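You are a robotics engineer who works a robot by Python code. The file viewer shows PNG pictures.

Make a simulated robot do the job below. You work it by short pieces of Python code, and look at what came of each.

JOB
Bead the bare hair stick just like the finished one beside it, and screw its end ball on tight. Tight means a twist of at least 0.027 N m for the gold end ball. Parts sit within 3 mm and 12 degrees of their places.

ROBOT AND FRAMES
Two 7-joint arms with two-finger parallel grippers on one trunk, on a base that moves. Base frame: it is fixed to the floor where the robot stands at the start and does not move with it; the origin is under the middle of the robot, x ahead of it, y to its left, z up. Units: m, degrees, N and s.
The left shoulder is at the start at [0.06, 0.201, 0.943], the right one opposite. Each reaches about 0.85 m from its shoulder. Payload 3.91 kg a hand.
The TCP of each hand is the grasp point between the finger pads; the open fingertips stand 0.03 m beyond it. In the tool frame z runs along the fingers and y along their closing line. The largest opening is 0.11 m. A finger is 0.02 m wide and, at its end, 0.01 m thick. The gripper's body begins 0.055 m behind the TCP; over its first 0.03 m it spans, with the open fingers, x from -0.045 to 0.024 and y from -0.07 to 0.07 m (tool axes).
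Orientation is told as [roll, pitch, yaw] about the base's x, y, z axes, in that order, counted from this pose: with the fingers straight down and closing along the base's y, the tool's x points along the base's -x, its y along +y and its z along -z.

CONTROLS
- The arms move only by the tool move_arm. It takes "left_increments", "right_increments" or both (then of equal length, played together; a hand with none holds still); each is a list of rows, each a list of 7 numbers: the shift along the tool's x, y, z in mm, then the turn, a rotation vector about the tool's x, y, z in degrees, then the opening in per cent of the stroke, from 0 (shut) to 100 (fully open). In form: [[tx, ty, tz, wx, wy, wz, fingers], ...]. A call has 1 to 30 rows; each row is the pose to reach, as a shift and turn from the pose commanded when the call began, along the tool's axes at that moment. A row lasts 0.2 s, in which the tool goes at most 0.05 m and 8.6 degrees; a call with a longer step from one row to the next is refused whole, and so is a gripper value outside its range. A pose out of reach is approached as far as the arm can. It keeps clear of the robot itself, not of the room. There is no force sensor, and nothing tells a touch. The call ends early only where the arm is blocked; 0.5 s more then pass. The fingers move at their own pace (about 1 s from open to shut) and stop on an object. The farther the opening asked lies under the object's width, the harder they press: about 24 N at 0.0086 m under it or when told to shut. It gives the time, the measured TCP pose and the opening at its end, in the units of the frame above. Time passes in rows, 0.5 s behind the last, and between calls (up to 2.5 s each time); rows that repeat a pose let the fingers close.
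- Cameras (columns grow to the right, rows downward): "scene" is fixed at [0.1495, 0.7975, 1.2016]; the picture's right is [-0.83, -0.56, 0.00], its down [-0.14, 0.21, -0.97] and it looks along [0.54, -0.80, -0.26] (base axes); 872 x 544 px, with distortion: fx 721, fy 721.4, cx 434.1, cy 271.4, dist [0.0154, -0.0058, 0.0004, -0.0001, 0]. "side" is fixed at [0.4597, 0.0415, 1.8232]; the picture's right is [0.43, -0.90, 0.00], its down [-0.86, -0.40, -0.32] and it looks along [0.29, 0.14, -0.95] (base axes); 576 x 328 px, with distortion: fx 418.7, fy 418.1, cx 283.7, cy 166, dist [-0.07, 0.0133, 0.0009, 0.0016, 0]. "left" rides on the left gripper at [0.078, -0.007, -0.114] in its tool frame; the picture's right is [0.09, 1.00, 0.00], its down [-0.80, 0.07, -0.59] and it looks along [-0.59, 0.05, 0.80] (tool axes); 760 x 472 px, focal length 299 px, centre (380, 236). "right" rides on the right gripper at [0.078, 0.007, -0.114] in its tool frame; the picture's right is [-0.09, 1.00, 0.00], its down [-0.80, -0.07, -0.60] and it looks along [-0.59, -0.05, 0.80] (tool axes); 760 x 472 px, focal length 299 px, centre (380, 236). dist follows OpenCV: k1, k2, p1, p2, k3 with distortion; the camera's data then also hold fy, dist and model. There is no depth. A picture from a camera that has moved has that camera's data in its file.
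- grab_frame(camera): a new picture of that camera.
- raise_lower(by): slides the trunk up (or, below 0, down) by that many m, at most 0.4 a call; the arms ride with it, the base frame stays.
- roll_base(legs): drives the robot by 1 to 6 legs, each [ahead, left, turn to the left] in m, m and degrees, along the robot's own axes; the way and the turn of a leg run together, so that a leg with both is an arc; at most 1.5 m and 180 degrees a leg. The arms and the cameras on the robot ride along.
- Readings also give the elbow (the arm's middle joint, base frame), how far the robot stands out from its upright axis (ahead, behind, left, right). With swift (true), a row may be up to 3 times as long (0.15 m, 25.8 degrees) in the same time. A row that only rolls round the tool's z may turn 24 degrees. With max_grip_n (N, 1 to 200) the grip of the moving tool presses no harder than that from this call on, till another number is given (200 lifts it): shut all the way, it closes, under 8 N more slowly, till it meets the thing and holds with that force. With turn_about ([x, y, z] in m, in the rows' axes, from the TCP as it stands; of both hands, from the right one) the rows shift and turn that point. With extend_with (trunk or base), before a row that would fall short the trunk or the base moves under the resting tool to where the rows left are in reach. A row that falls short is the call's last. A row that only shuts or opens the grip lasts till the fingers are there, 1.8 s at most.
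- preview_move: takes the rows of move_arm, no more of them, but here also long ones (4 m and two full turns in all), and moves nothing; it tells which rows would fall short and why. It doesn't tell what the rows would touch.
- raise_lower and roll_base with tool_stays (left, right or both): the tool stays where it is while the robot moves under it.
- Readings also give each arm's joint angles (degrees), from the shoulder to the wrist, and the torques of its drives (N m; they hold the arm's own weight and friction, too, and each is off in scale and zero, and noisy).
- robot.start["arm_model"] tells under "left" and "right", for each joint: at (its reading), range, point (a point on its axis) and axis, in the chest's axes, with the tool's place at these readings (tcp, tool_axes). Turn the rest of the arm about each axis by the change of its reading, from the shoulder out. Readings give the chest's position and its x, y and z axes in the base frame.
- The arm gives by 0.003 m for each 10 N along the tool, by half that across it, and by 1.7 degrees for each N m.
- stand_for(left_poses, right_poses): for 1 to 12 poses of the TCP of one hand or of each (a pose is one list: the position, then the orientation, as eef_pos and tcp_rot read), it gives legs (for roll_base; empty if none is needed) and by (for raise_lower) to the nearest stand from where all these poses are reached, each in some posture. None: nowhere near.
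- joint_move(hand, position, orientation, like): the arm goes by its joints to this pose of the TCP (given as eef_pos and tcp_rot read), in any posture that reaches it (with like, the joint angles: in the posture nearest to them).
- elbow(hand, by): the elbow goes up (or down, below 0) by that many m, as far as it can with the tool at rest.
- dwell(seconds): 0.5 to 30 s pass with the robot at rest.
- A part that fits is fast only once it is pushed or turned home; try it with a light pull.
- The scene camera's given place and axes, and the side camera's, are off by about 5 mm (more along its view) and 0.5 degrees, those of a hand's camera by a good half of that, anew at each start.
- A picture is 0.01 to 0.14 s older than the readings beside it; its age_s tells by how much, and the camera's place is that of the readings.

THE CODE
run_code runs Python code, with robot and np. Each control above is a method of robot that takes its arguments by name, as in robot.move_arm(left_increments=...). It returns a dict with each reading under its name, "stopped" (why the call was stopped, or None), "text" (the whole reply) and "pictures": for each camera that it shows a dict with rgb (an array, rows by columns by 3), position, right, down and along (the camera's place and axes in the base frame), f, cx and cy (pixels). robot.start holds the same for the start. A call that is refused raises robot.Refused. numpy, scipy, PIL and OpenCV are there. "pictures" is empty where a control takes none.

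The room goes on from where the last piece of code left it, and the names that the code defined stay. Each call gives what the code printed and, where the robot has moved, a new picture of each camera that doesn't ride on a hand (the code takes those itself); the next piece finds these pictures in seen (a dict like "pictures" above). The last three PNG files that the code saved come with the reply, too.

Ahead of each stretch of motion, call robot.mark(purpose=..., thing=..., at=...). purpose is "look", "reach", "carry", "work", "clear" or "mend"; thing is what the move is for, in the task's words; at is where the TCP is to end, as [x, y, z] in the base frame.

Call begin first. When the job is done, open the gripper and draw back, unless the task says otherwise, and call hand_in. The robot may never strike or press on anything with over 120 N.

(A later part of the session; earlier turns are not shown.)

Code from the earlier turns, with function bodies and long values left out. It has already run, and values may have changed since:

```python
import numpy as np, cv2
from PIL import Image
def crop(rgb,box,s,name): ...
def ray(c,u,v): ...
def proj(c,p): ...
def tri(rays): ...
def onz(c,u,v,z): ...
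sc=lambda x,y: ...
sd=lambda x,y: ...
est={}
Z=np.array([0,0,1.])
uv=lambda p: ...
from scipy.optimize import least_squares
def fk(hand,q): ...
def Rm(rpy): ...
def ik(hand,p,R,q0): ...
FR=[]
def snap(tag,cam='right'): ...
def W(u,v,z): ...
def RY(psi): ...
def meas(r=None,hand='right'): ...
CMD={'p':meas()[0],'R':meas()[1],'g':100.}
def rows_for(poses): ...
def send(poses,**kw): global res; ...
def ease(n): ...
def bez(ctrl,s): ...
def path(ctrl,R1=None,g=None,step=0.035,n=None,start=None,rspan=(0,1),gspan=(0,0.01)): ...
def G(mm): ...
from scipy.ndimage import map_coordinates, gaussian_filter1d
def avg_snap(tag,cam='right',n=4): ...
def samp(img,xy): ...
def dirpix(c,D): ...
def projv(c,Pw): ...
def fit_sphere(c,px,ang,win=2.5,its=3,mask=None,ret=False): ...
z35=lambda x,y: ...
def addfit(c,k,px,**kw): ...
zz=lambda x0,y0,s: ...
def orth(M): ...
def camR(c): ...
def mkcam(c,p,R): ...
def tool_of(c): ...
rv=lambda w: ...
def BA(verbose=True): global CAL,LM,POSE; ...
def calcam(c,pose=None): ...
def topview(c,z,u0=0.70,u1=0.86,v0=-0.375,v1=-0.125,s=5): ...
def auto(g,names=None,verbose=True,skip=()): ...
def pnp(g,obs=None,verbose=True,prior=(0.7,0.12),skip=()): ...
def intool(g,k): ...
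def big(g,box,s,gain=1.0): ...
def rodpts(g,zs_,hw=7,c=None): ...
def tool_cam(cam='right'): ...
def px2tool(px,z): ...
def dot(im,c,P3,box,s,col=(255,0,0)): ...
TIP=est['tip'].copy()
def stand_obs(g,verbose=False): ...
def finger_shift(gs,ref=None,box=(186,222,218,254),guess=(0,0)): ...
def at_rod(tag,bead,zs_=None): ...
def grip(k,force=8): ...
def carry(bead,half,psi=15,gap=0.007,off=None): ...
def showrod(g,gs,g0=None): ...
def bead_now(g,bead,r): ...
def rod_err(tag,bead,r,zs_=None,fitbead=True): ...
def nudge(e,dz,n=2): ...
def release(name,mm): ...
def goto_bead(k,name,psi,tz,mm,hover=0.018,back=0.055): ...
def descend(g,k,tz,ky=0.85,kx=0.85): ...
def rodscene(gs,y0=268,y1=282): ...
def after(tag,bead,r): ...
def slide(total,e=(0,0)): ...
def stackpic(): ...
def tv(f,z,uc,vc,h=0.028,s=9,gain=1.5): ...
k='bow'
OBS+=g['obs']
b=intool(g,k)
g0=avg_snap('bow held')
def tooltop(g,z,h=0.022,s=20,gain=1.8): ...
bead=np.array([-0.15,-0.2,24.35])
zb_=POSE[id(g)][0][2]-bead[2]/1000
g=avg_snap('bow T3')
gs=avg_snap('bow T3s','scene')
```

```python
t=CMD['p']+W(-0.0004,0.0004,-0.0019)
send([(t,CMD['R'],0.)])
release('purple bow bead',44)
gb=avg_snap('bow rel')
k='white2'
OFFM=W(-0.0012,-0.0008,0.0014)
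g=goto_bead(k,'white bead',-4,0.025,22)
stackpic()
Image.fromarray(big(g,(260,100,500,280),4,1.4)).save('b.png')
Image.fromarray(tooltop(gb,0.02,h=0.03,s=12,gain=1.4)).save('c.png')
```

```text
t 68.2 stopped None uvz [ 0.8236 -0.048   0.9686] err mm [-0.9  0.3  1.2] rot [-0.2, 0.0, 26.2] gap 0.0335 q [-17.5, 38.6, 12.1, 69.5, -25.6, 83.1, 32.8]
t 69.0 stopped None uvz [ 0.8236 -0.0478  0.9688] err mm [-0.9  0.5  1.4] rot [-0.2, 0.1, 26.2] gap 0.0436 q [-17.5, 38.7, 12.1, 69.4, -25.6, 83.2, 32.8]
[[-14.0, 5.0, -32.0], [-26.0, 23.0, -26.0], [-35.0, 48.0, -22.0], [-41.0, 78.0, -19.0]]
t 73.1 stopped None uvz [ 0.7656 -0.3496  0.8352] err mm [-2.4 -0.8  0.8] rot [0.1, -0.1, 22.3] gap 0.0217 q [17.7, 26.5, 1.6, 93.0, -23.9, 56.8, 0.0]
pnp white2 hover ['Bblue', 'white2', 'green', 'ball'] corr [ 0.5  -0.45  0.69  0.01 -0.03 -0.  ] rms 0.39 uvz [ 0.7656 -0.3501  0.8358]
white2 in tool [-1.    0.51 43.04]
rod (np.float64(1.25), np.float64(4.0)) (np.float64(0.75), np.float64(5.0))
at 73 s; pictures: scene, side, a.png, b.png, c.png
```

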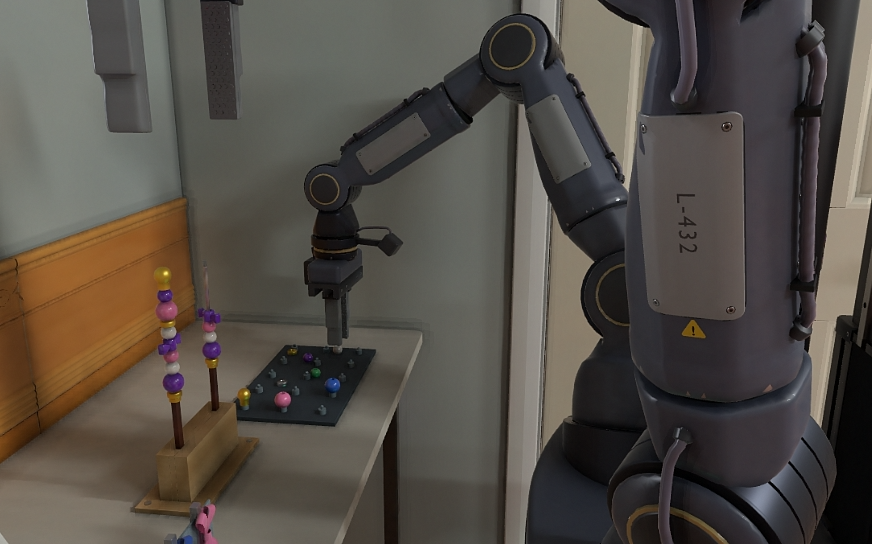

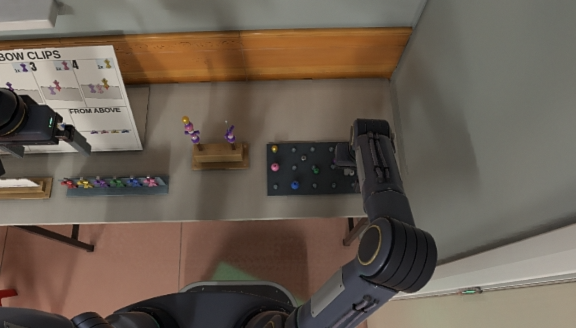

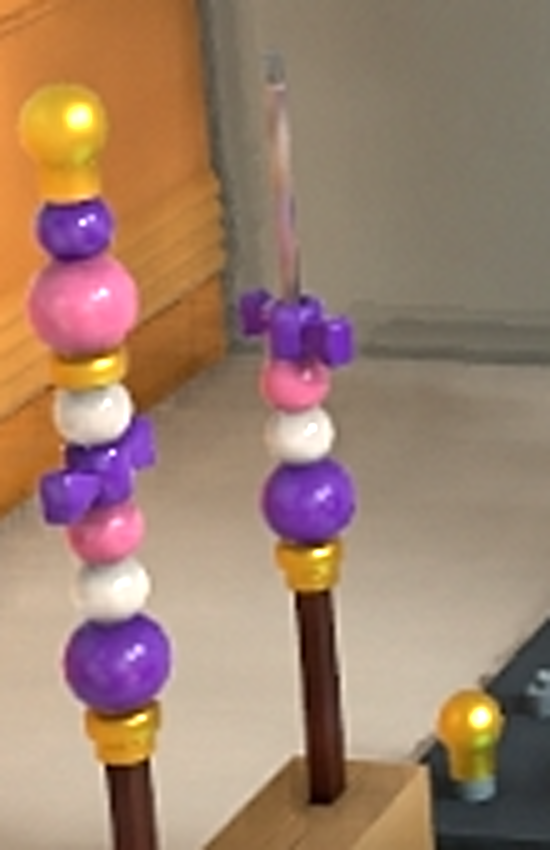

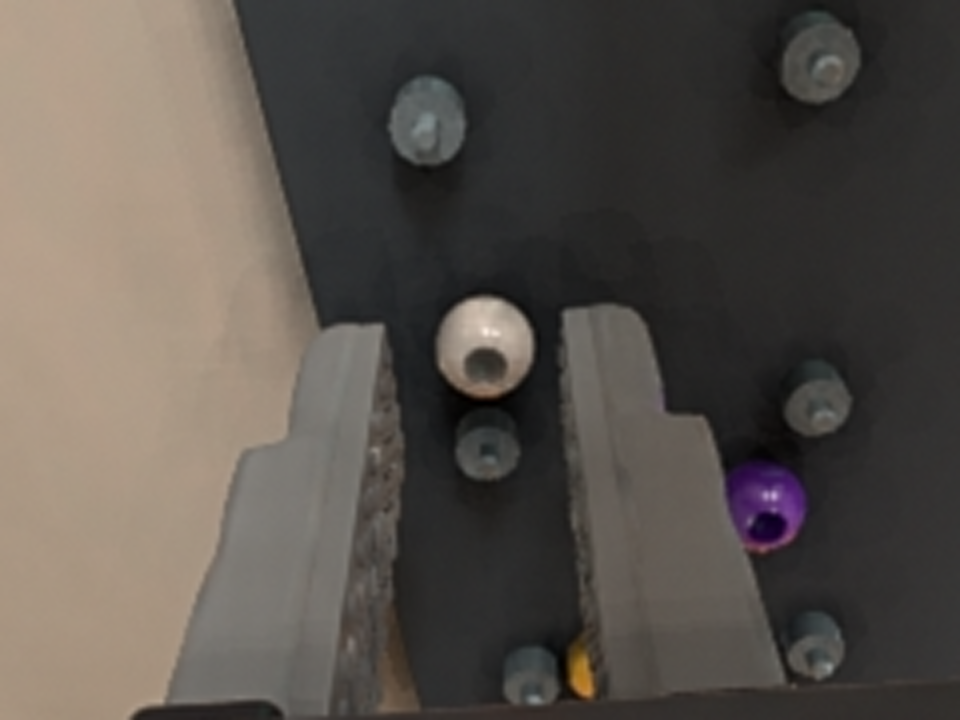

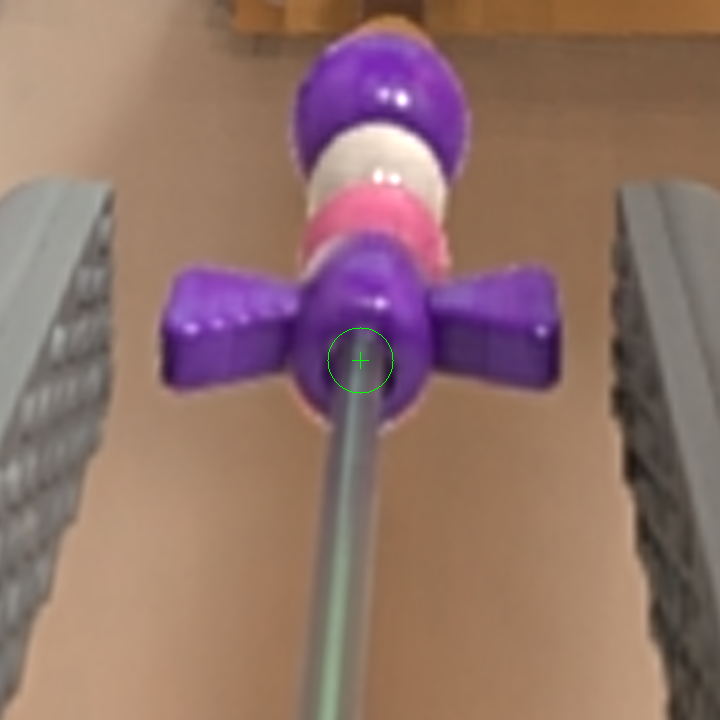

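```python
OBS+=g['obs']
TIP0=TIP.copy()
g=descend(g,k,0.0255)
b=intool(g,k)
assert abs(b[0])<1.5 and abs(b[1]+.2)<1.0 and 24<b[2]<27
g0,bead=grip(k)
TIP=TIP0+W(-0.0019,-0.0007,0);est['tip']=TIP.copy();est['collar']=W(0.8238-0.0008,-0.0498-0.0003,0.8878)
robot.mark(purpose='carry',thing='white bead',at=(np.r_[TIP[:2],0.984]).tolist())
OFFT=W(-0.0010,-0.0009,0.0011)
carry(bead,6.4,gap=0.005)
g,gs,e,h=rod_err('w2 T1',bead,6.8,zs_=np.arange(0.968,0.993,0.006));showrod(g,gs,g0);print(rodscene(gs),rodscene(gs,261,267))
Image.fromarray(tv(g,0.9485,0.8225,-0.05,gain=1.2)).save('c.png')
```

```text
t 74.2 stopped None uvz [ 0.767  -0.3486  0.8193] err mm [-1.9 -0.3  2.4] rot [0.1, -0.2, 22.3] gap 0.0217 q [17.9, 28.4, 1.2, 93.5, -24.4, 54.3, 0.5]
pnp white2 down ['white2'] corr [-0.18  0.21 -0.06  0.    0.   -0.  ] rms 0.05 uvz [ 0.767  -0.3487  0.8187]
white2 in tool [ 0.16 -0.97 25.91]
t 76.4 stopped None uvz [ 0.7669 -0.3481  0.8196] err mm [-2.   0.2  2.7] rot [0.2, 0.2, 22.3] gap 0.0133 q [17.9, 28.5, 1.2, 93.3, -24.2, 54.7, 0.4]
pnp white2 held ['Bblue', 'purple', 'green'] corr [ 0.33  0.34 -0.13 -0.02 -0.03  0.05] rms 0.47 uvz [ 0.7674 -0.3486  0.8189]
held [ 0.4  -1.15 26.08] by picture [ 0.8  -0.18 26.08] e 0.16
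t 81.4 stopped None uvz [ 0.8214 -0.0497  1.0411] err mm [-2.1 -0.7 -0.7] rot [-0.2, -0.2, 41.2] gap 0.0133 q [-18.9, 37.6, 15.5, 58.6, -26.5, 95.4, 16.9]
pnp w2 T1 ['Bpink', 'purple', 'green', 'ball', 'ref ball', 'ref pink'] corr [ 0.6  -0.25  0.3  -0.02  0.05 -0.02] rms 0.68 uvz [ 0.8218 -0.0501  1.0421]
pnp w2 T1 ['Bpink', 'purple', 'green', 'ball', 'ref ball', 'ref pink'] corr [ 0.6  -0.25  0.29 -0.02  0.05 -0.02] rms 0.69 uvz [ 0.8218 -0.0501  1.0421]
rod minus bead, tool xy mm [-0.59  0.07] bead centre above tip 10.6 tool z [ 2.6e-03 -7.0e-04 -1.0e+00]
rod line px (left +) [2.98, 3.1, 3.21]
scene finger shift minus predicted, px [ 0.47 -0.11] 0.946
bead now [ 1.21 -0.18 26.08] r 6.72 0.28
=> rod minus bead [-1.   -1.69] centre above tip 10.6
(np.float64(-0.88), np.float64(4.25)) (np.float64(-0.75), np.float64(3.5))
at 81 s; pictures: scene, side, b.png, a.png, c.png
```

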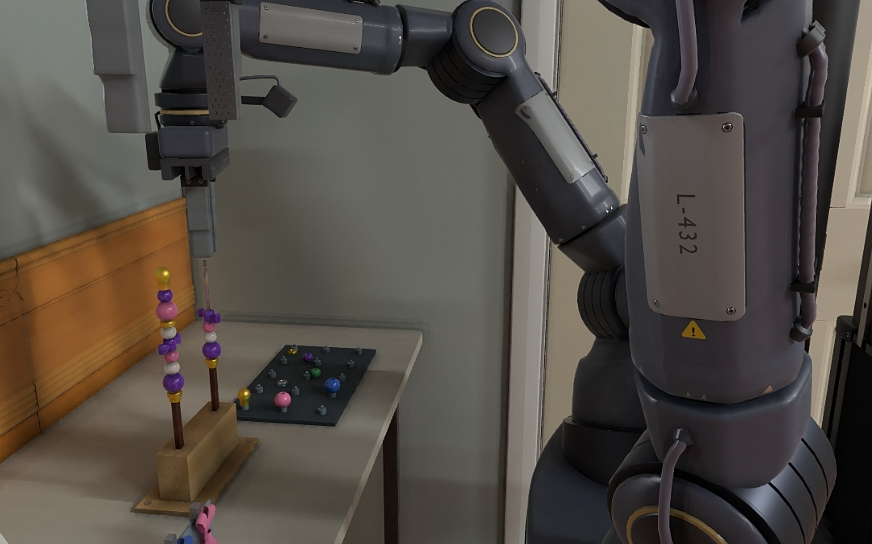

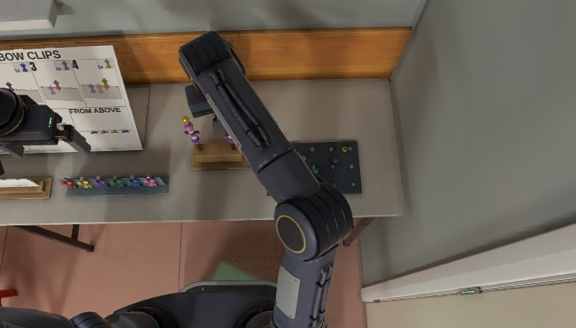

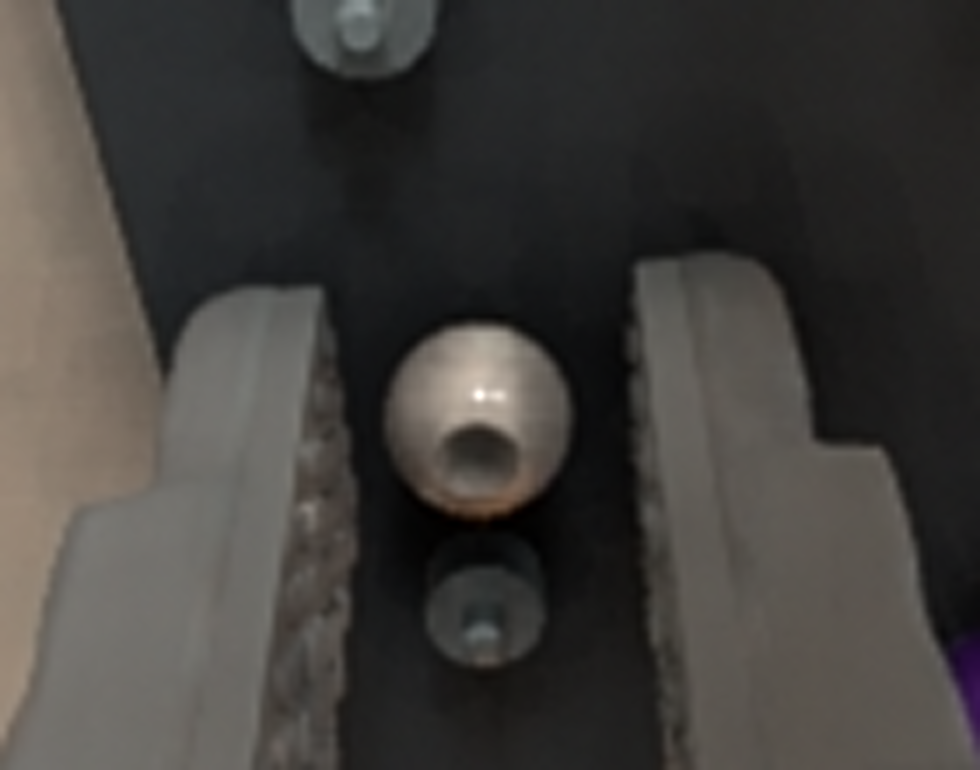

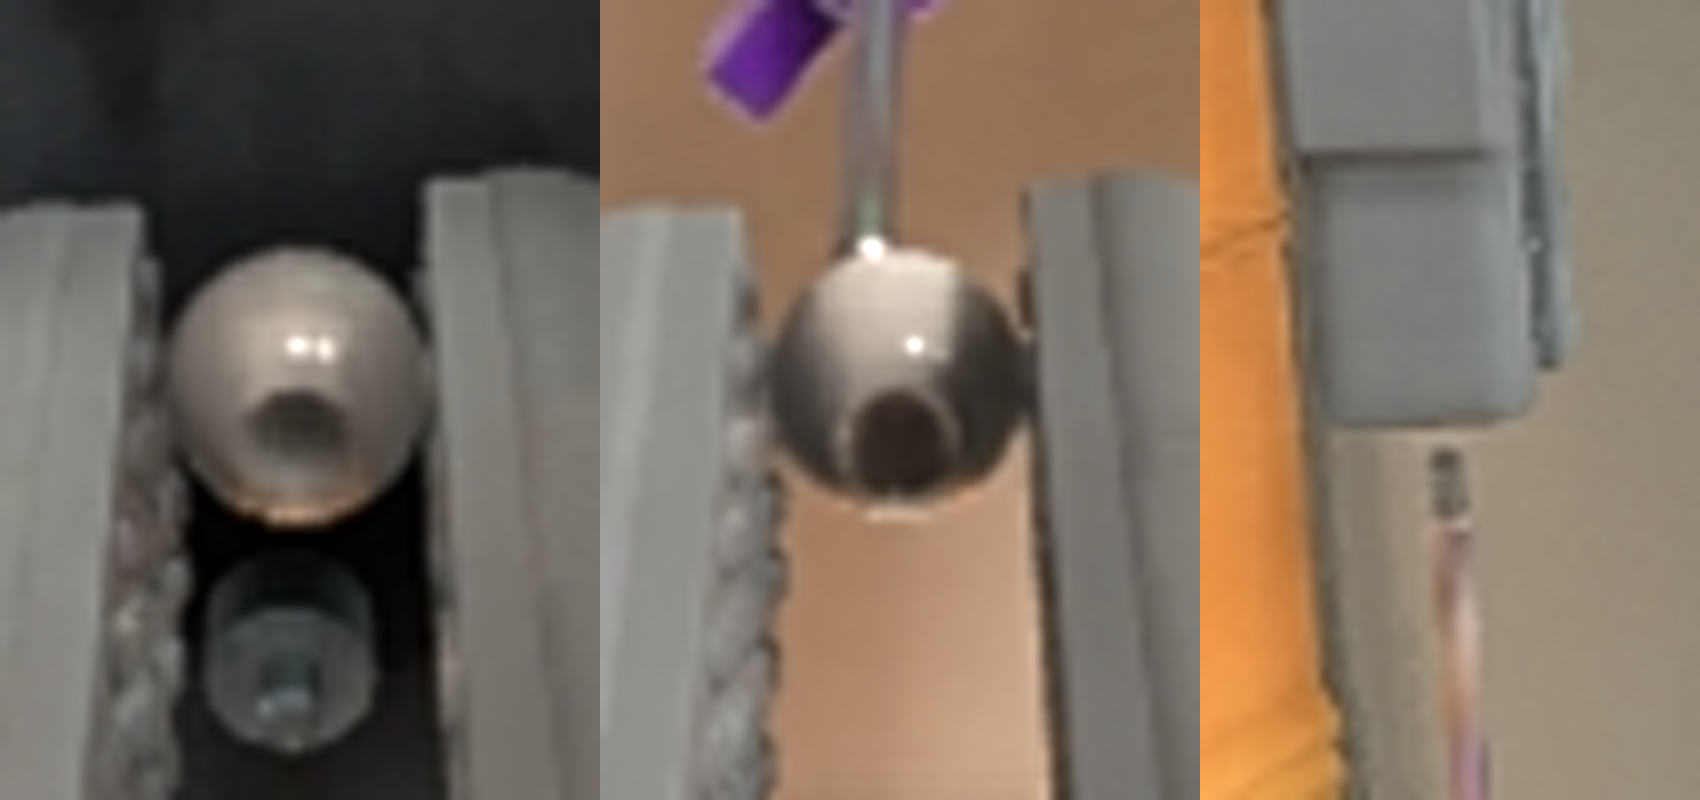

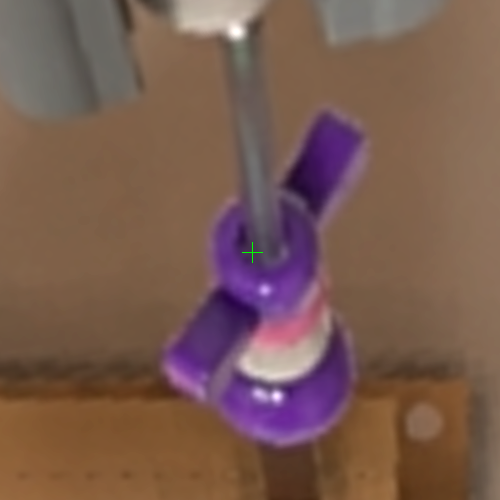

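```python
def settip(t):
    global TIP
    TIP=t.copy();est['tip']=t.copy();est['collar']=W(0.8238,-0.0498,0.8878)+(t-TIP0)*0.43*np.array([1,1,0])
def retip(g,gs,zs_,use=(1,1)):
    o=rodpts(g,zs_);p,R=POSE[id(g)]
    a=-np.median([x[2]*np.linalg.norm(np.r_[TIP[:2],x[0]]-calcam(g)['position'])/298.7*0.99 for x in o])
    s1=rodscene(gs,261,267)[0];s2=rodscene(gs,267,273)[0]
    s=((s1*use[0]+s2*use[1])/sum(use)+0.35)*0.00106
    c=calcam(gs);v=TIP-c['position'];n=np.array([v[1],-v[0]]);n/=np.linalg.norm(n)
    if n@c['right'][:2]<0:n=-n
    d=np.linalg.solve(np.array([R[:2,1],n]),[a*1.05,s])
    settip(TIP+np.r_[d,0]);print('rod px',[round(float(x[2]),2) for x in o],s1,s2,'tip moved to',uv(TIP),'from first',uv(TIP-TIP0)*1000)
def err(g,b):
    p,R=POSE[id(g)];q=p+R@np.array(b)/1000;e=(R.T@(np.r_[TIP[:2],q[2]]-q))*1000
    print('=> rod minus bead',e[:2].round(2),'centre above tip',round((q[2]-TIP[2])*1000,1));return e[:2]
zs2=np.arange(0.976,0.995,0.004)
retip(g,gs,zs2);retip(g,gs,zs2)
bead=np.array([0.95,-0.18,26.08])
e=err(g,bead)
nudge(e-[0.15,0],2.0)
g,gs,_=at_rod('w2 T2',bead,zs2);retip(g,gs,zs2);e=err(g,bead);showrod(g,gs)
```

```text
rod px [2.69, 2.98, 3.08, 3.11, 3.21] -0.75 -0.94 tip moved to [ 0.8231 -0.052   1.0054] from first [-0.5 -2.4  0. ]
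rod px [0.32, 0.4, 0.34, 0.28, 0.27] -0.25 -0.75 tip moved to [ 0.8233 -0.0521  1.0054] from first [-0.3 -2.5  0. ]
=> rod minus bead [-1.86 -2.14] centre above tip 10.6
t 82.1 stopped None uvz [ 0.8246 -0.0514  1.0394] err mm [-1.3 -0.9 -0.4] rot [-0.2, -0.2, 41.2] gap 0.0133 q [-18.7, 37.8, 15.4, 58.5, -26.6, 95.1, 16.6]
pnp w2 T2 ['Bpink', 'ball', 'ref ball', 'ref pink'] corr [-0.19 -0.45  0.53 -0.09  0.04 -0.03] rms 0.36 uvz [ 0.8241 -0.0514  1.0398]
pnp w2 T2 ['Bpink', 'ball', 'ref ball', 'ref pink'] corr [-0.19 -0.45  0.53 -0.09  0.04 -0.03] rms 0.35 uvz [ 0.8241 -0.0514  1.0398]
rod minus bead, tool xy mm [ 0.05 -0.29] bead centre above tip 8.3 tool z [ 0.0022 -0.0021 -1.    ]
rod line px (left +) [-0.35, -0.35, -0.39, -0.36, -0.43]
scene finger shift minus predicted, px [ 0.49 -0.52] 0.941
rod px [-0.35, -0.35, -0.39, -0.36, -0.43] -0.06 -0.62 tip moved to [ 0.8232 -0.0519  1.0054] from first [-0.4 -2.3  0. ]
=> rod minus bead [ 0.1  -0.06] centre above tip 8.3
at 82 s; pictures: scene, side, a.png
```

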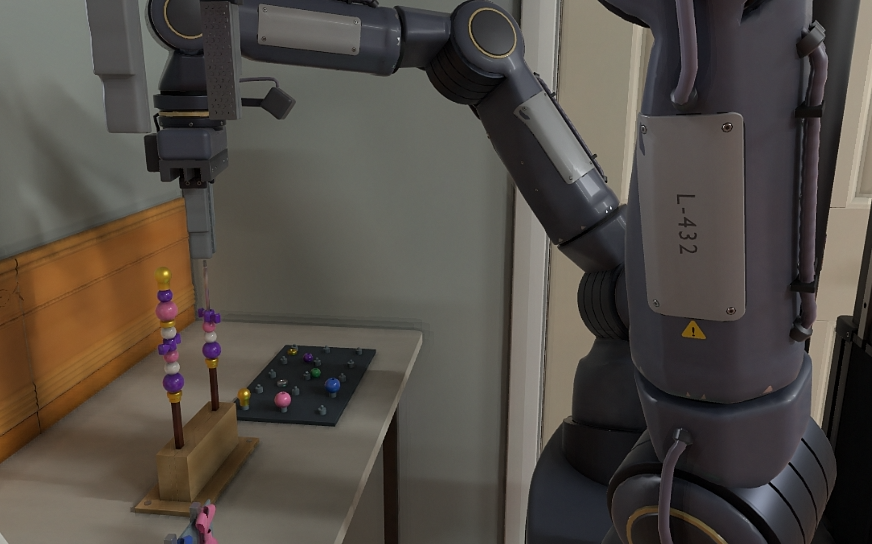

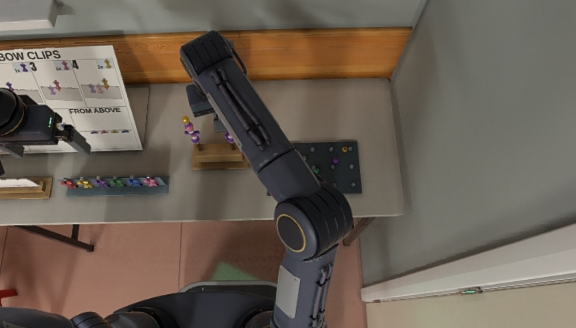

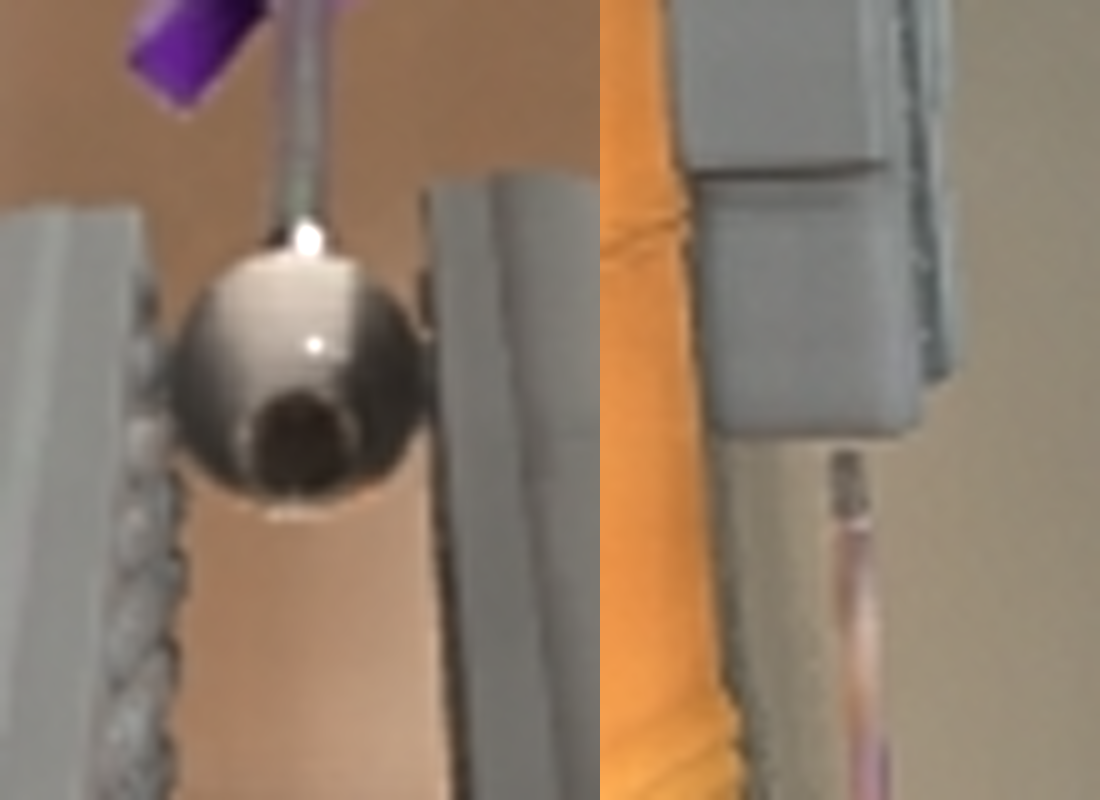

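```python
def slide(total,e=(0,0),drift=np.zeros(3)):
    c0=CMD['p']+CMD['R']@np.r_[e,0]/1000
    zs=[2,5,9]
    rest=total-9
    if rest>0:
        n=int(np.ceil(rest/11));zs+=list(9+rest*ease(n))
    else: zs=[z for z in zs if z<total]+[total]
    send([(c0-Z*z/1000+drift*max(0,z-9)/max(rest,1),CMD['R'],CMD['g']) for z in zs])
zb_=POSE[id(g)][0][2]-bead[2]/1000
slide((zb_-0.958)*1000,(-0.1,-0.05),W(0.0003,0.0012,0))
g,gs=after('w2 T3',bead,6.8);pnp(g,obs=stand_obs(g))
```

```text
t 84.2 stopped None uvz [ 0.8252 -0.0505  0.9835] err mm [-1.1 -1.1 -0.6] rot [-0.2, -0.2, 41.2] gap 0.0133 q [-16.5, 38.4, 14.6, 67.4, -26.7, 85.8, 18.1]
bead now [ 1.32 -0.27 26.08] r 6.74 0.19
pnp w2 T3 ['Bpink', 'ball', 'ref pink'] corr [ 0.14 -0.7  -0.11 -0.03  0.07 -0.06] rms 0.19 uvz [ 0.825  -0.0512  0.9843]
at 84 s; pictures: scene, side, a.png
```

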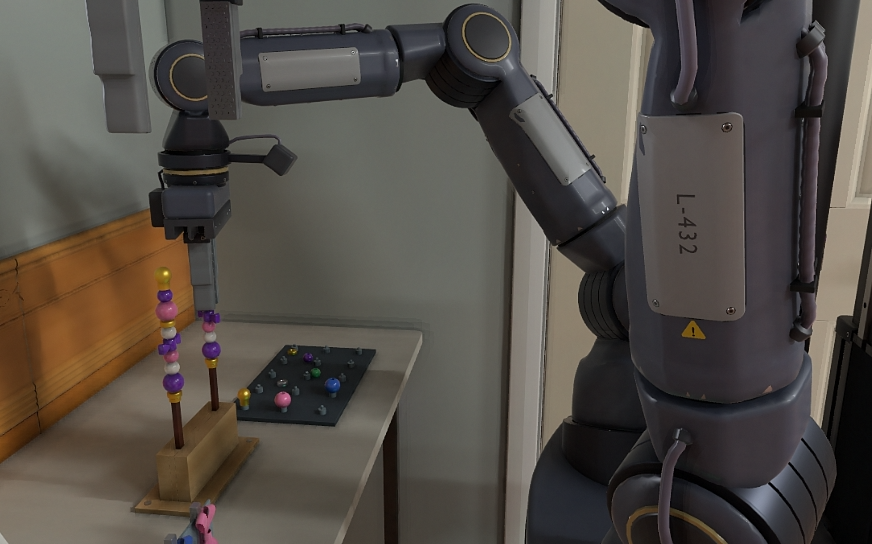

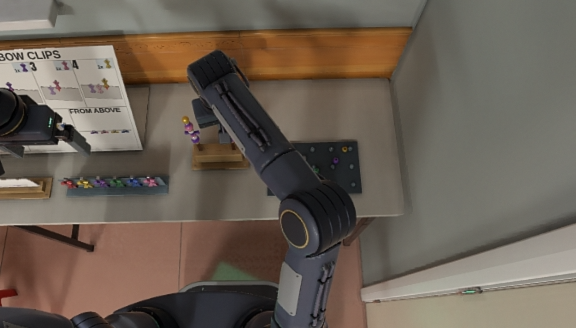

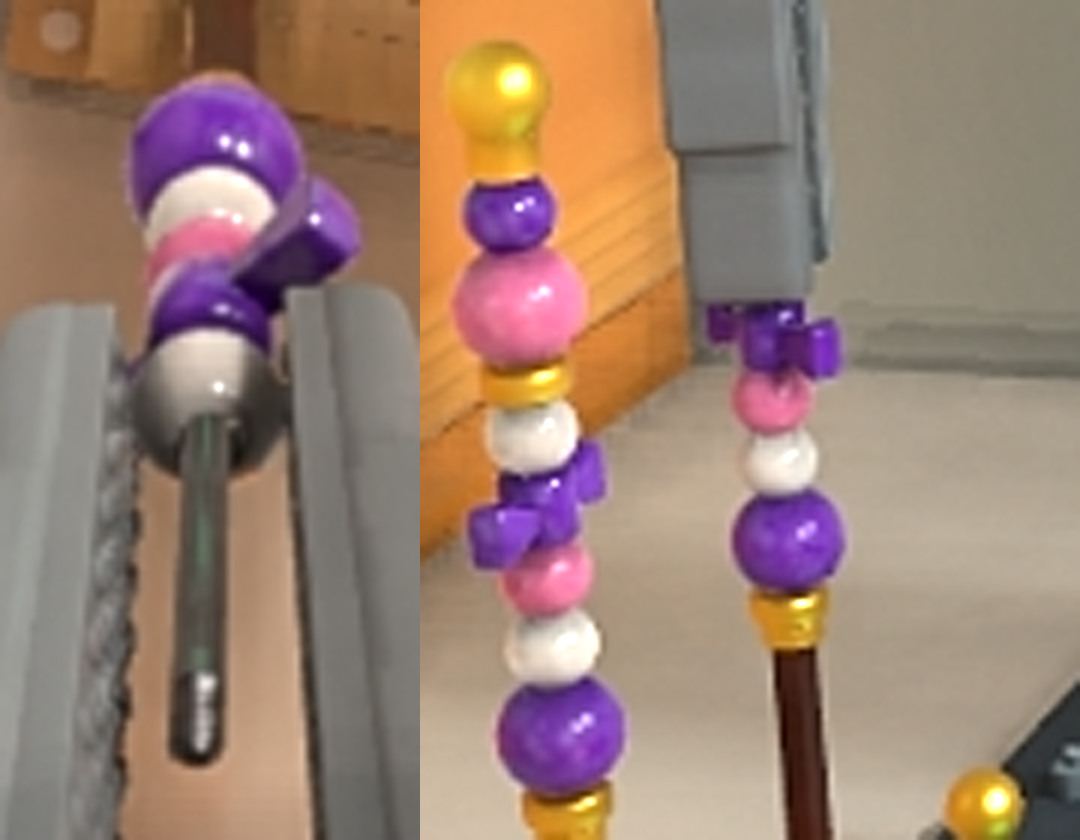

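```python
OFFT=POSE[id(g)][0]-CMD['p'];print(uv(OFFT))
release('white bead',46)
robot.mark(purpose='mend',thing='purple bow bead',at=W(0.8236,-0.051,0.972).tolist())
t=W(0.8236,-0.0512,0.984)-OFFT
send(path([t],RY(57),n=3))
g=avg_snap('mend1');gs=avg_snap('mend1s','scene');pnp(g,obs=stand_obs(g))
Image.fromarray(np.hstack([tooltop(g,POSE[id(g)][0][2]-0.9495,h=0.03,s=14,gain=1.4),big(gs,(150,260,260,400),6,1.7)])).save('a.png')
```

```text
[-0.0014 -0.0018  0.0002]
t 85.1 stopped None uvz [ 0.8254 -0.0503  0.9838] err mm [-0.9 -0.9 -0.3] rot [-0.2, -0.1, 41.2] gap 0.0457 q [-16.5, 38.4, 14.6, 67.2, -26.7, 85.9, 18.1]
t 86.2 stopped None uvz [ 0.8244 -0.0496  0.986 ] err mm [-0.6 -0.3  2.2] rot [0.1, 0.0, 83.4] gap 0.0457 q [-11.6, 39.5, 23.8, 67.2, -31.8, 87.9, -21.0]
pnp mend1 ['ball'] corr [-0.39 -0.54 -0.07 -0.04  0.03 -0.03] rms 0.21 uvz [ 0.8236 -0.0506  0.9856]
at 86 s; pictures: scene, side, a.png
```

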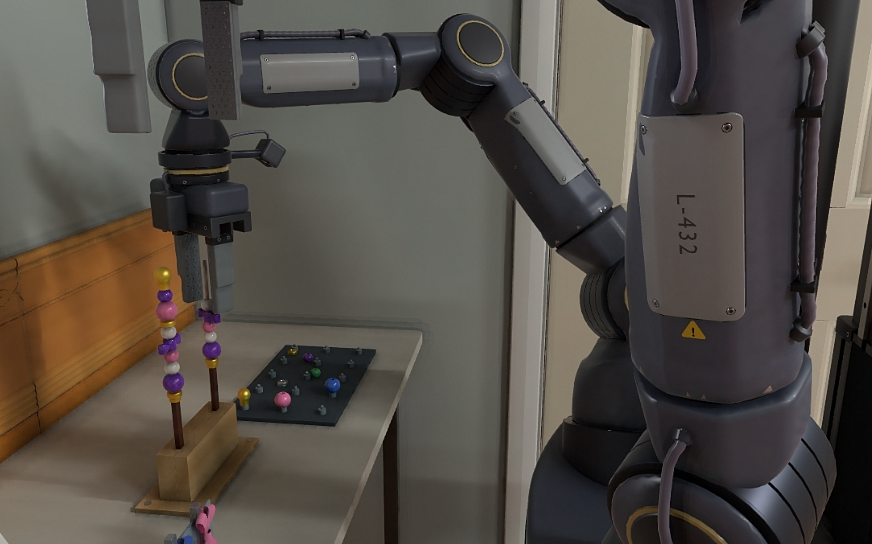

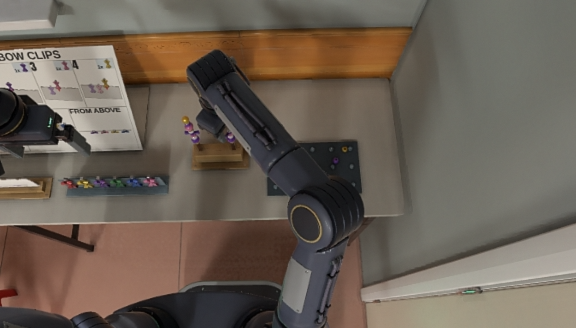

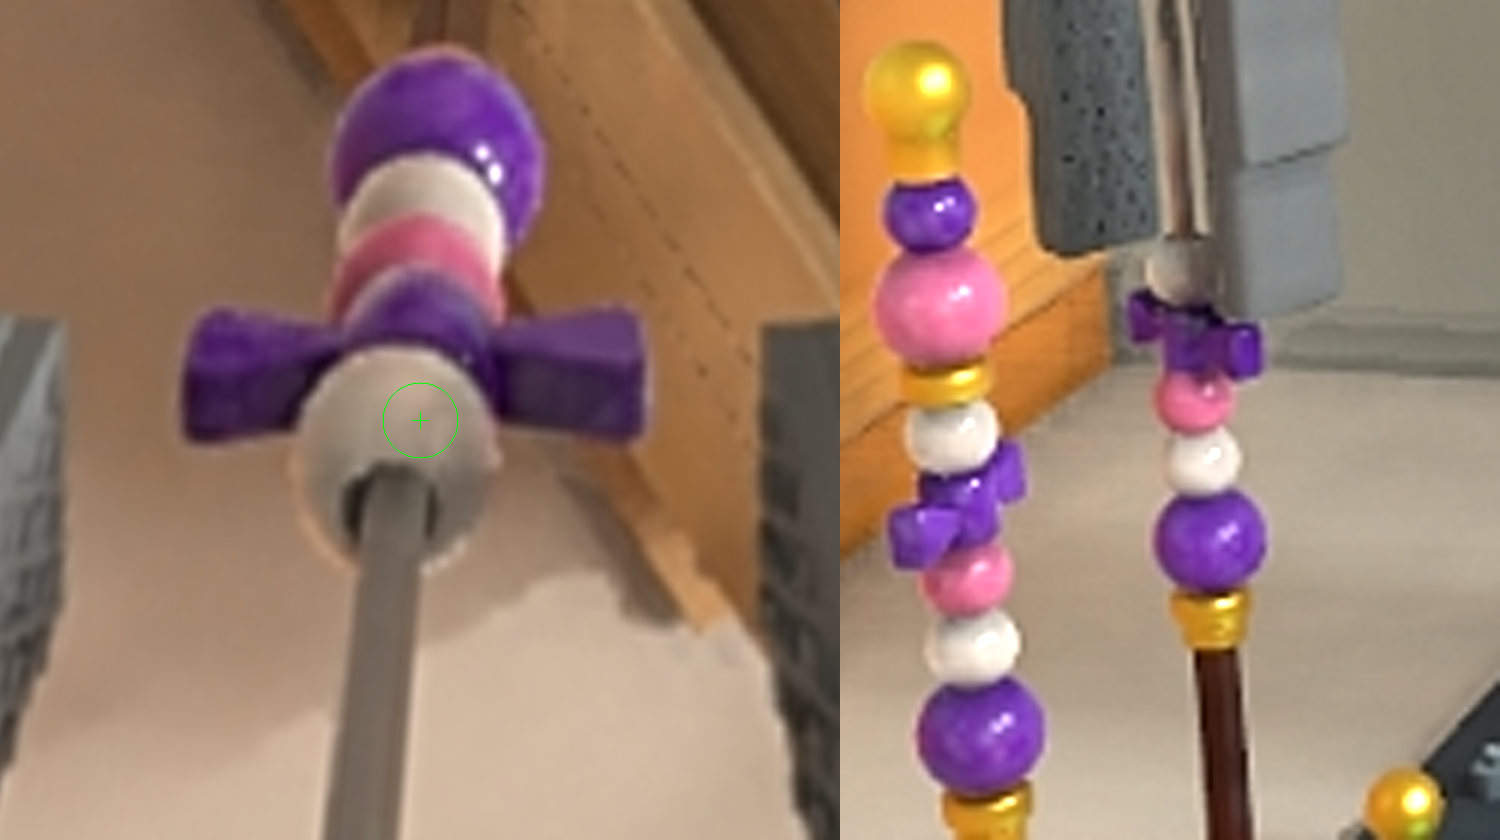

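```python
p,R=POSE[id(g)];OFFT=p-CMD['p'];print(uv(OFFT))
t=CMD['p']+R@np.array([0.001,-0.0002,0]);t[2]+=0.972-p[2]
send(path([t],n=2)+[(t,CMD['R'],0.)],max_grip_n=6)
g=avg_snap('mend2')
OFFm=W(-0.0009,-0.0013,0.0016)
t2=W(0.8237,-0.0499,0.972)-OFFm;t2[2]=t[2]
send(path([t2],RY(0.2),n=6))
g2=avg_snap('mend3');gs=avg_snap('mend3s','scene');pnp(g2,obs=stand_obs(g2))
Image.fromarray(np.hstack([tooltop(g,0.022,h=0.03,s=10,gain=1.4),tooltop(g2,0.022,h=0.03,s=10,gain=1.4),big(gs,(150,260,260,380),5,1.7)])).save('a.png')
```

```text
[-0.0014 -0.0012  0.0018]
t 88.4 stopped None uvz [ 0.8242 -0.0498  0.9709] err mm [-0.4  0.5  0.7] rot [0.0, 0.0, 83.3] gap 0.0333 q [-11.0, 39.7, 23.5, 69.3, -31.9, 85.6, -20.5]
t 89.9 stopped None uvz [ 0.8235 -0.0493  0.9724] err mm [-1.1 -0.7  2.2] rot [0.1, 0.3, 26.3] gap 0.0337 q [-17.7, 38.6, 11.5, 69.0, -25.0, 83.6, 32.1]
pnp mend3 ['Bpink', 'Bblue', 'ball', 'ref pink'] corr [ 0.34 -0.44 -0.48 -0.04 -0.02  0.34] rms 0.44 uvz [ 0.8239 -0.0505  0.9716]
at 90 s; pictures: scene, side, a.png
```

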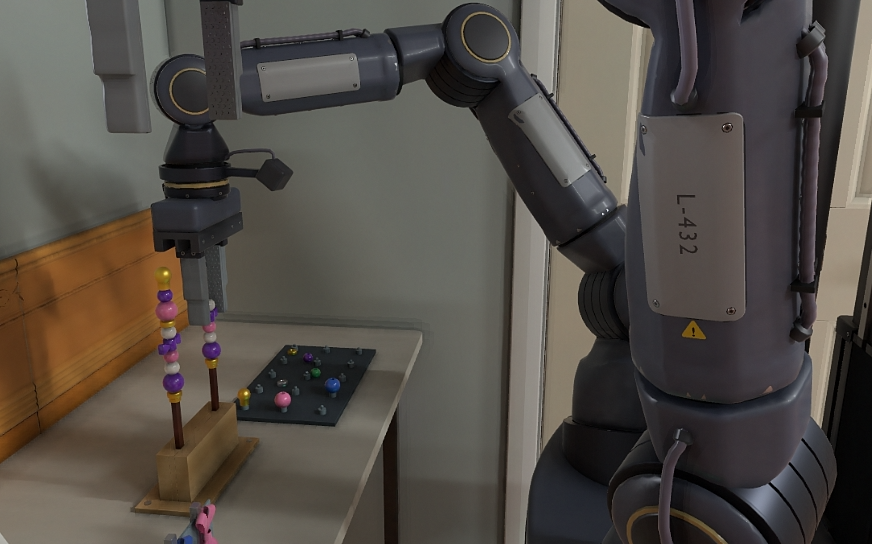

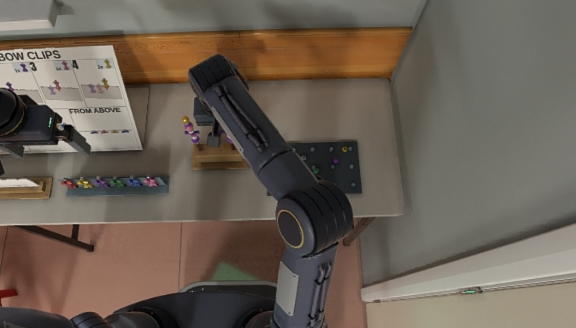

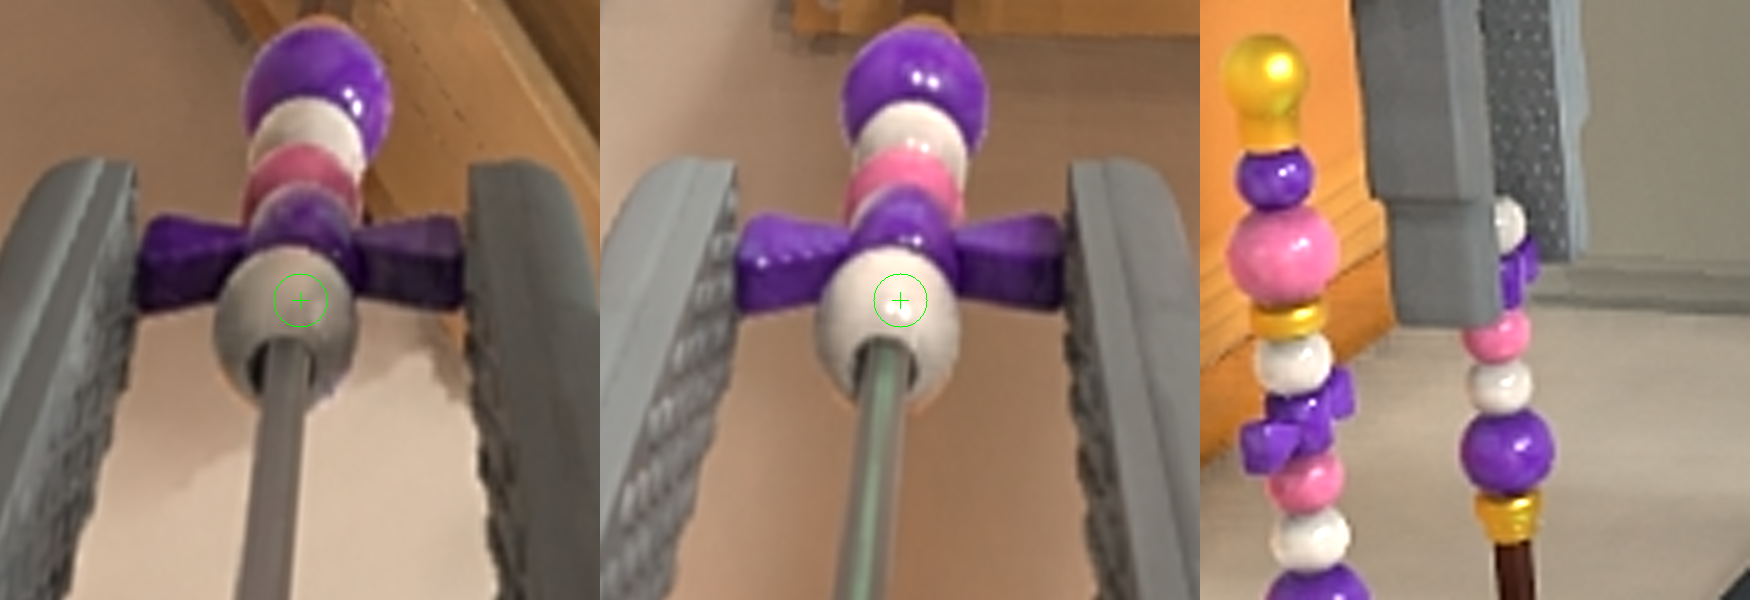

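```python
def goto_bead(k,name,psi,tz,mm,hover=0.018,up=0.02):
    gp=est[k]+Z*tz
    robot.mark(purpose='reach',thing=name,at=gp.tolist())
    p0=CMD['p'];xb=CMD['R'][:,0];R1=RY(psi)
    t=gp+Z*hover-OFFM
    first=[(p0+xb*0.008+Z*up*0.35,CMD['R'],CMD['g']),(p0+xb*0.028+Z*up,CMD['R'],CMD['g'])]
    a=p0+xb*0.065+Z*(up+0.015)
    zt=max(a[2],1.0)
    ctrl=[a,np.r_[(a*0.4+t*0.6)[:2],zt],np.r_[t[:2],zt-0.03],t+Z*0.06,t+Z*0.006]
    ps=first+path(ctrl,R1,G(mm),step=0.03,start=first[-1],rspan=(0.06,0.97),gspan=(0,0.15))+[(t,R1,G(mm))]
    for p,R,gg in ps:
        for P3,r in ((TIP,0.002),(est['ref ball']+Z*0.008,0.018)):
            q=R.T@(P3-p)
            if q[2]<-0.052:assert max(abs(q[1])-0.075,-0.05-q[0],q[0]-0.1)>r+0.008,('body',uv(p),q)
            elif q[2]<0.035 and P3 is not TIP:assert max(abs(q[1])-0.04,abs(q[0])-0.012)>r+0.005,('finger',uv(p),q)
    print([ (R.T@(TIP-p)*1000).round(0).tolist() for p,R,gg in ps[:5]])
    send(ps)
    g=avg_snap(k+' hover');pnp(g);print(k,'in tool',intool(g,k))
    return g
release('purple bow bead',46)
k='gold2'
OFFM=W(-0.0020,-0.0005,0.0018)
g=goto_bead(k,'gold spacer bead',-86,0.0283,22)
stackpic()
Image.fromarray(big(g,(200,20,560,280),3,1.4)).save('b.png')
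```

```text
t 90.6 stopped None uvz [ 0.8232 -0.0486  0.9718] err mm [-1.4  0.   1.6] rot [0.0, -0.2, 26.4] gap 0.0456 q [-17.8, 38.3, 11.5, 69.6, -25.1, 83.0, 32.4]
[[-7.0, -3.0, -28.0], [-27.0, -3.0, -15.0], [-36.0, 6.0, -10.0], [-38.0, 27.0, -8.0], [-30.0, 54.0, -7.0]]
t 95.3 stopped None uvz [ 0.8347 -0.338   0.8335] err mm [-2.   0.2  0.1] rot [0.2, 0.2, -59.8] gap 0.0228 q [6.4, 36.9, -10.6, 77.6, -14.7, 61.3, 77.7]
pnp gold2 hover ['purple', 'gold2'] corr [-0.11 -2.15  1.91 -0.01  0.02  0.07] rms 2.07 uvz [ 0.8341 -0.3398  0.8358]
gold2 in tool [ 0.86  0.55 46.87]
rod (np.float64(-0.69), np.float64(4.62)) (np.float64(-0.69), np.float64(4.38))
at 95 s; pictures: scene, side, a.png, b.png
```

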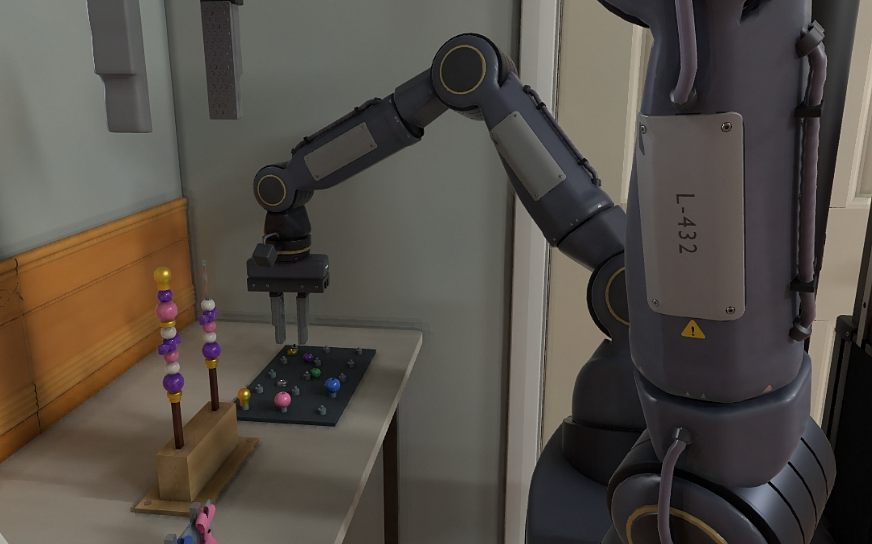

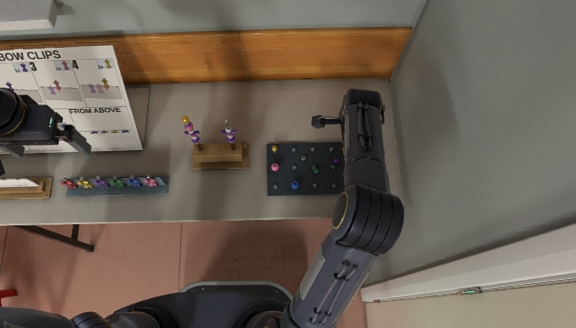

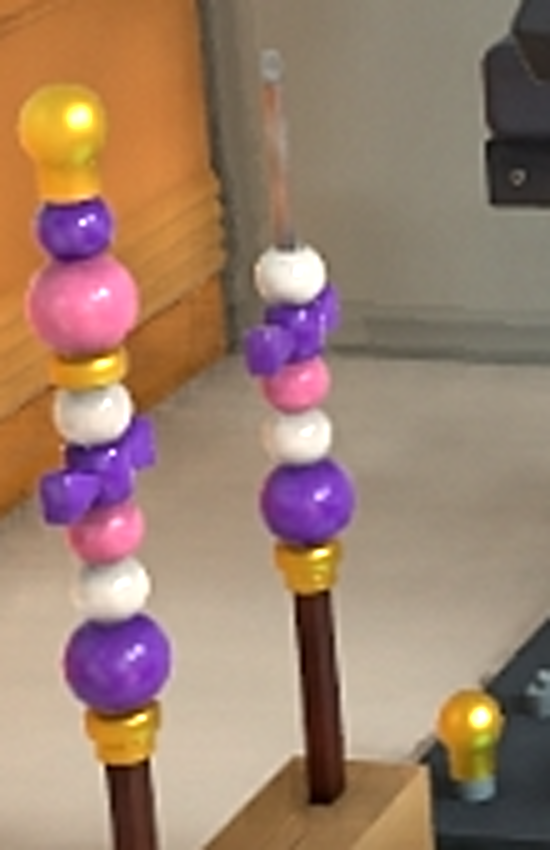

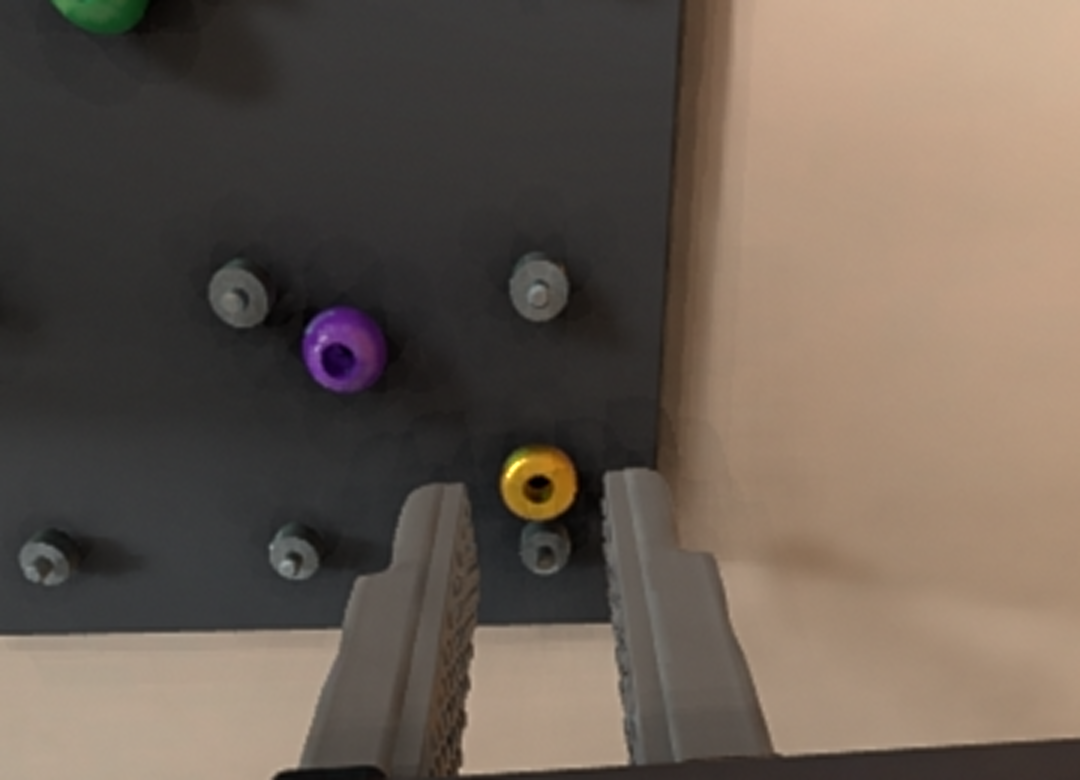

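```python
byt={f['tag']:f for f in FR};gG=g
pegs={f'peg{i}{j}':W(0.7344+0.05*i,-0.1524-0.05*j,0.7925) for i in range(3) for j in range(5)}
def pegfit(f,kk):
    """centre of the peg's round shoulder, from its outline in a top view"""
    c=calcam(f);P3=pegs[kk];px=projv(c,P3)
    if not(15<px[0]<745 and 15<px[1]<250):return None
    away=(P3-c['position'])*[1,1,0];away/=np.linalg.norm(away);side=np.cross(Z,away)
    for it in range(3):
        th=np.radians(np.linspace(-100,100,41));rr=np.linspace(0.0037,0.0063,41)
        E=np.cos(th)[:,None]*away+np.sin(th)[:,None]*side
        S=samp(f['rgbf'],projv(c,P3+rr[None,:,None]*E[:,None,:])).mean(2)
        gr=-gaussian_filter1d(S,3,axis=1,order=1,mode='nearest');re=rr[gr.argmax(1)]*1000
        A=np.c_[np.cos(th),np.sin(th)]
        s=least_squares(lambda x:A@x+4.85-re,[0,0],loss='cauchy',f_scale=0.2)
        P3=P3+(away*s.x[0]+side*s.x[1])/1000
    return projv(c,P3),np.median(np.abs(s.fun)),uv(P3-pegs[kk])*1000
PO=[]
for t in('A','B','C','pink hover','bow hover','white2 hover','gold2 hover','white1 hover'):
    f=byt[t];out=[]
    for kk in pegs:
        r_=pegfit(f,kk)
        if r_ and r_[1]<0.16:out.append((kk,r_[2][:2].round(1).tolist()));PO.append((f,kk,r_[0],0.4))
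    print(t,out)
ims=[]
for f in (gG,byt['B']):
    im=big(f,(200,90,440,240),5,1.8)
    for o in PO:
        if o[0] is f:cv2.circle(im,tuple((((o[2]-[200,90])+.5)*5).astype(int)),2,(255,0,0),-1)
    ims.append(im)
Image.fromarray(np.vstack(ims)).save('a.png')
```

```text
A [('peg02', [0.3, -0.0]), ('peg11', [-0.1, -0.2]), ('peg12', [0.1, 0.1]), ('peg13', [0.2, 0.2]), ('peg14', [0.4, 0.5]), ('peg21', [-0.3, 0.0]), ('peg22', [-0.1, 0.1]), ('peg23', [0.1, 0.3]), ('peg24', [0.2, 0.4])]
B [('peg11', [0.1, -0.1]), ('peg12', [0.1, 0.0]), ('peg13', [0.2, 0.2]), ('peg14', [0.3, 0.4]), ('peg21', [0.1, 0.1]), ('peg24', [0.2, 0.4])]
C [('peg11', [-0.0, -0.2]), ('peg12', [0.1, 0.0]), ('peg13', [0.2, 0.2]), ('peg14', [0.4, 0.4]), ('peg21', [0.1, 0.2]), ('peg24', [0.4, 0.3])]
pink hover [('peg02', [0.2, -0.1]), ('peg03', [0.3, 0.0]), ('peg12', [0.1, -0.1]), ('peg13', [0.2, 0.2]), ('peg22', [0.1, 0.2]), ('peg23', [0.2, 0.4]), ('peg24', [0.3, 0.5])]
bow hover [('peg02', [0.1, -0.0]), ('peg03', [0.3, 0.1]), ('peg04', [0.4, 0.2]), ('peg11', [-0.1, -0.0]), ('peg12', [-0.1, 0.1]), ('peg13', [0.3, 0.2]), ('peg21', [0.0, 0.1]), ('peg22', [0.2, 0.2])]
white2 hover [('peg02', [0.2, -0.1]), ('peg03', [0.3, 0.1]), ('peg04', [0.4, 0.3]), ('peg11', [0.1, 0.1]), ('peg12', [0.0, 0.1]), ('peg13', [0.3, 0.3]), ('peg14', [0.4, 0.4]), ('peg21', [0.0, 0.2])]
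gold2 hover [('peg03', [-0.3, 0.0]), ('peg04', [-0.2, -0.4]), ('peg13', [0.0, 0.2]), ('peg14', [0.1, -0.1]), ('peg23', [0.3, 0.3]), ('peg24', [0.4, 0.1])]
white1 hover [('peg02', [0.3, 0.2]), ('peg03', [0.4, 0.2]), ('peg04', [0.4, 0.4]), ('peg11', [-0.0, 0.1]), ('peg12', [0.0, 0.3]), ('peg13', [0.3, 0.2]), ('peg21', [-0.2, 0.2])]
at 95 s; pictures: a.png
```

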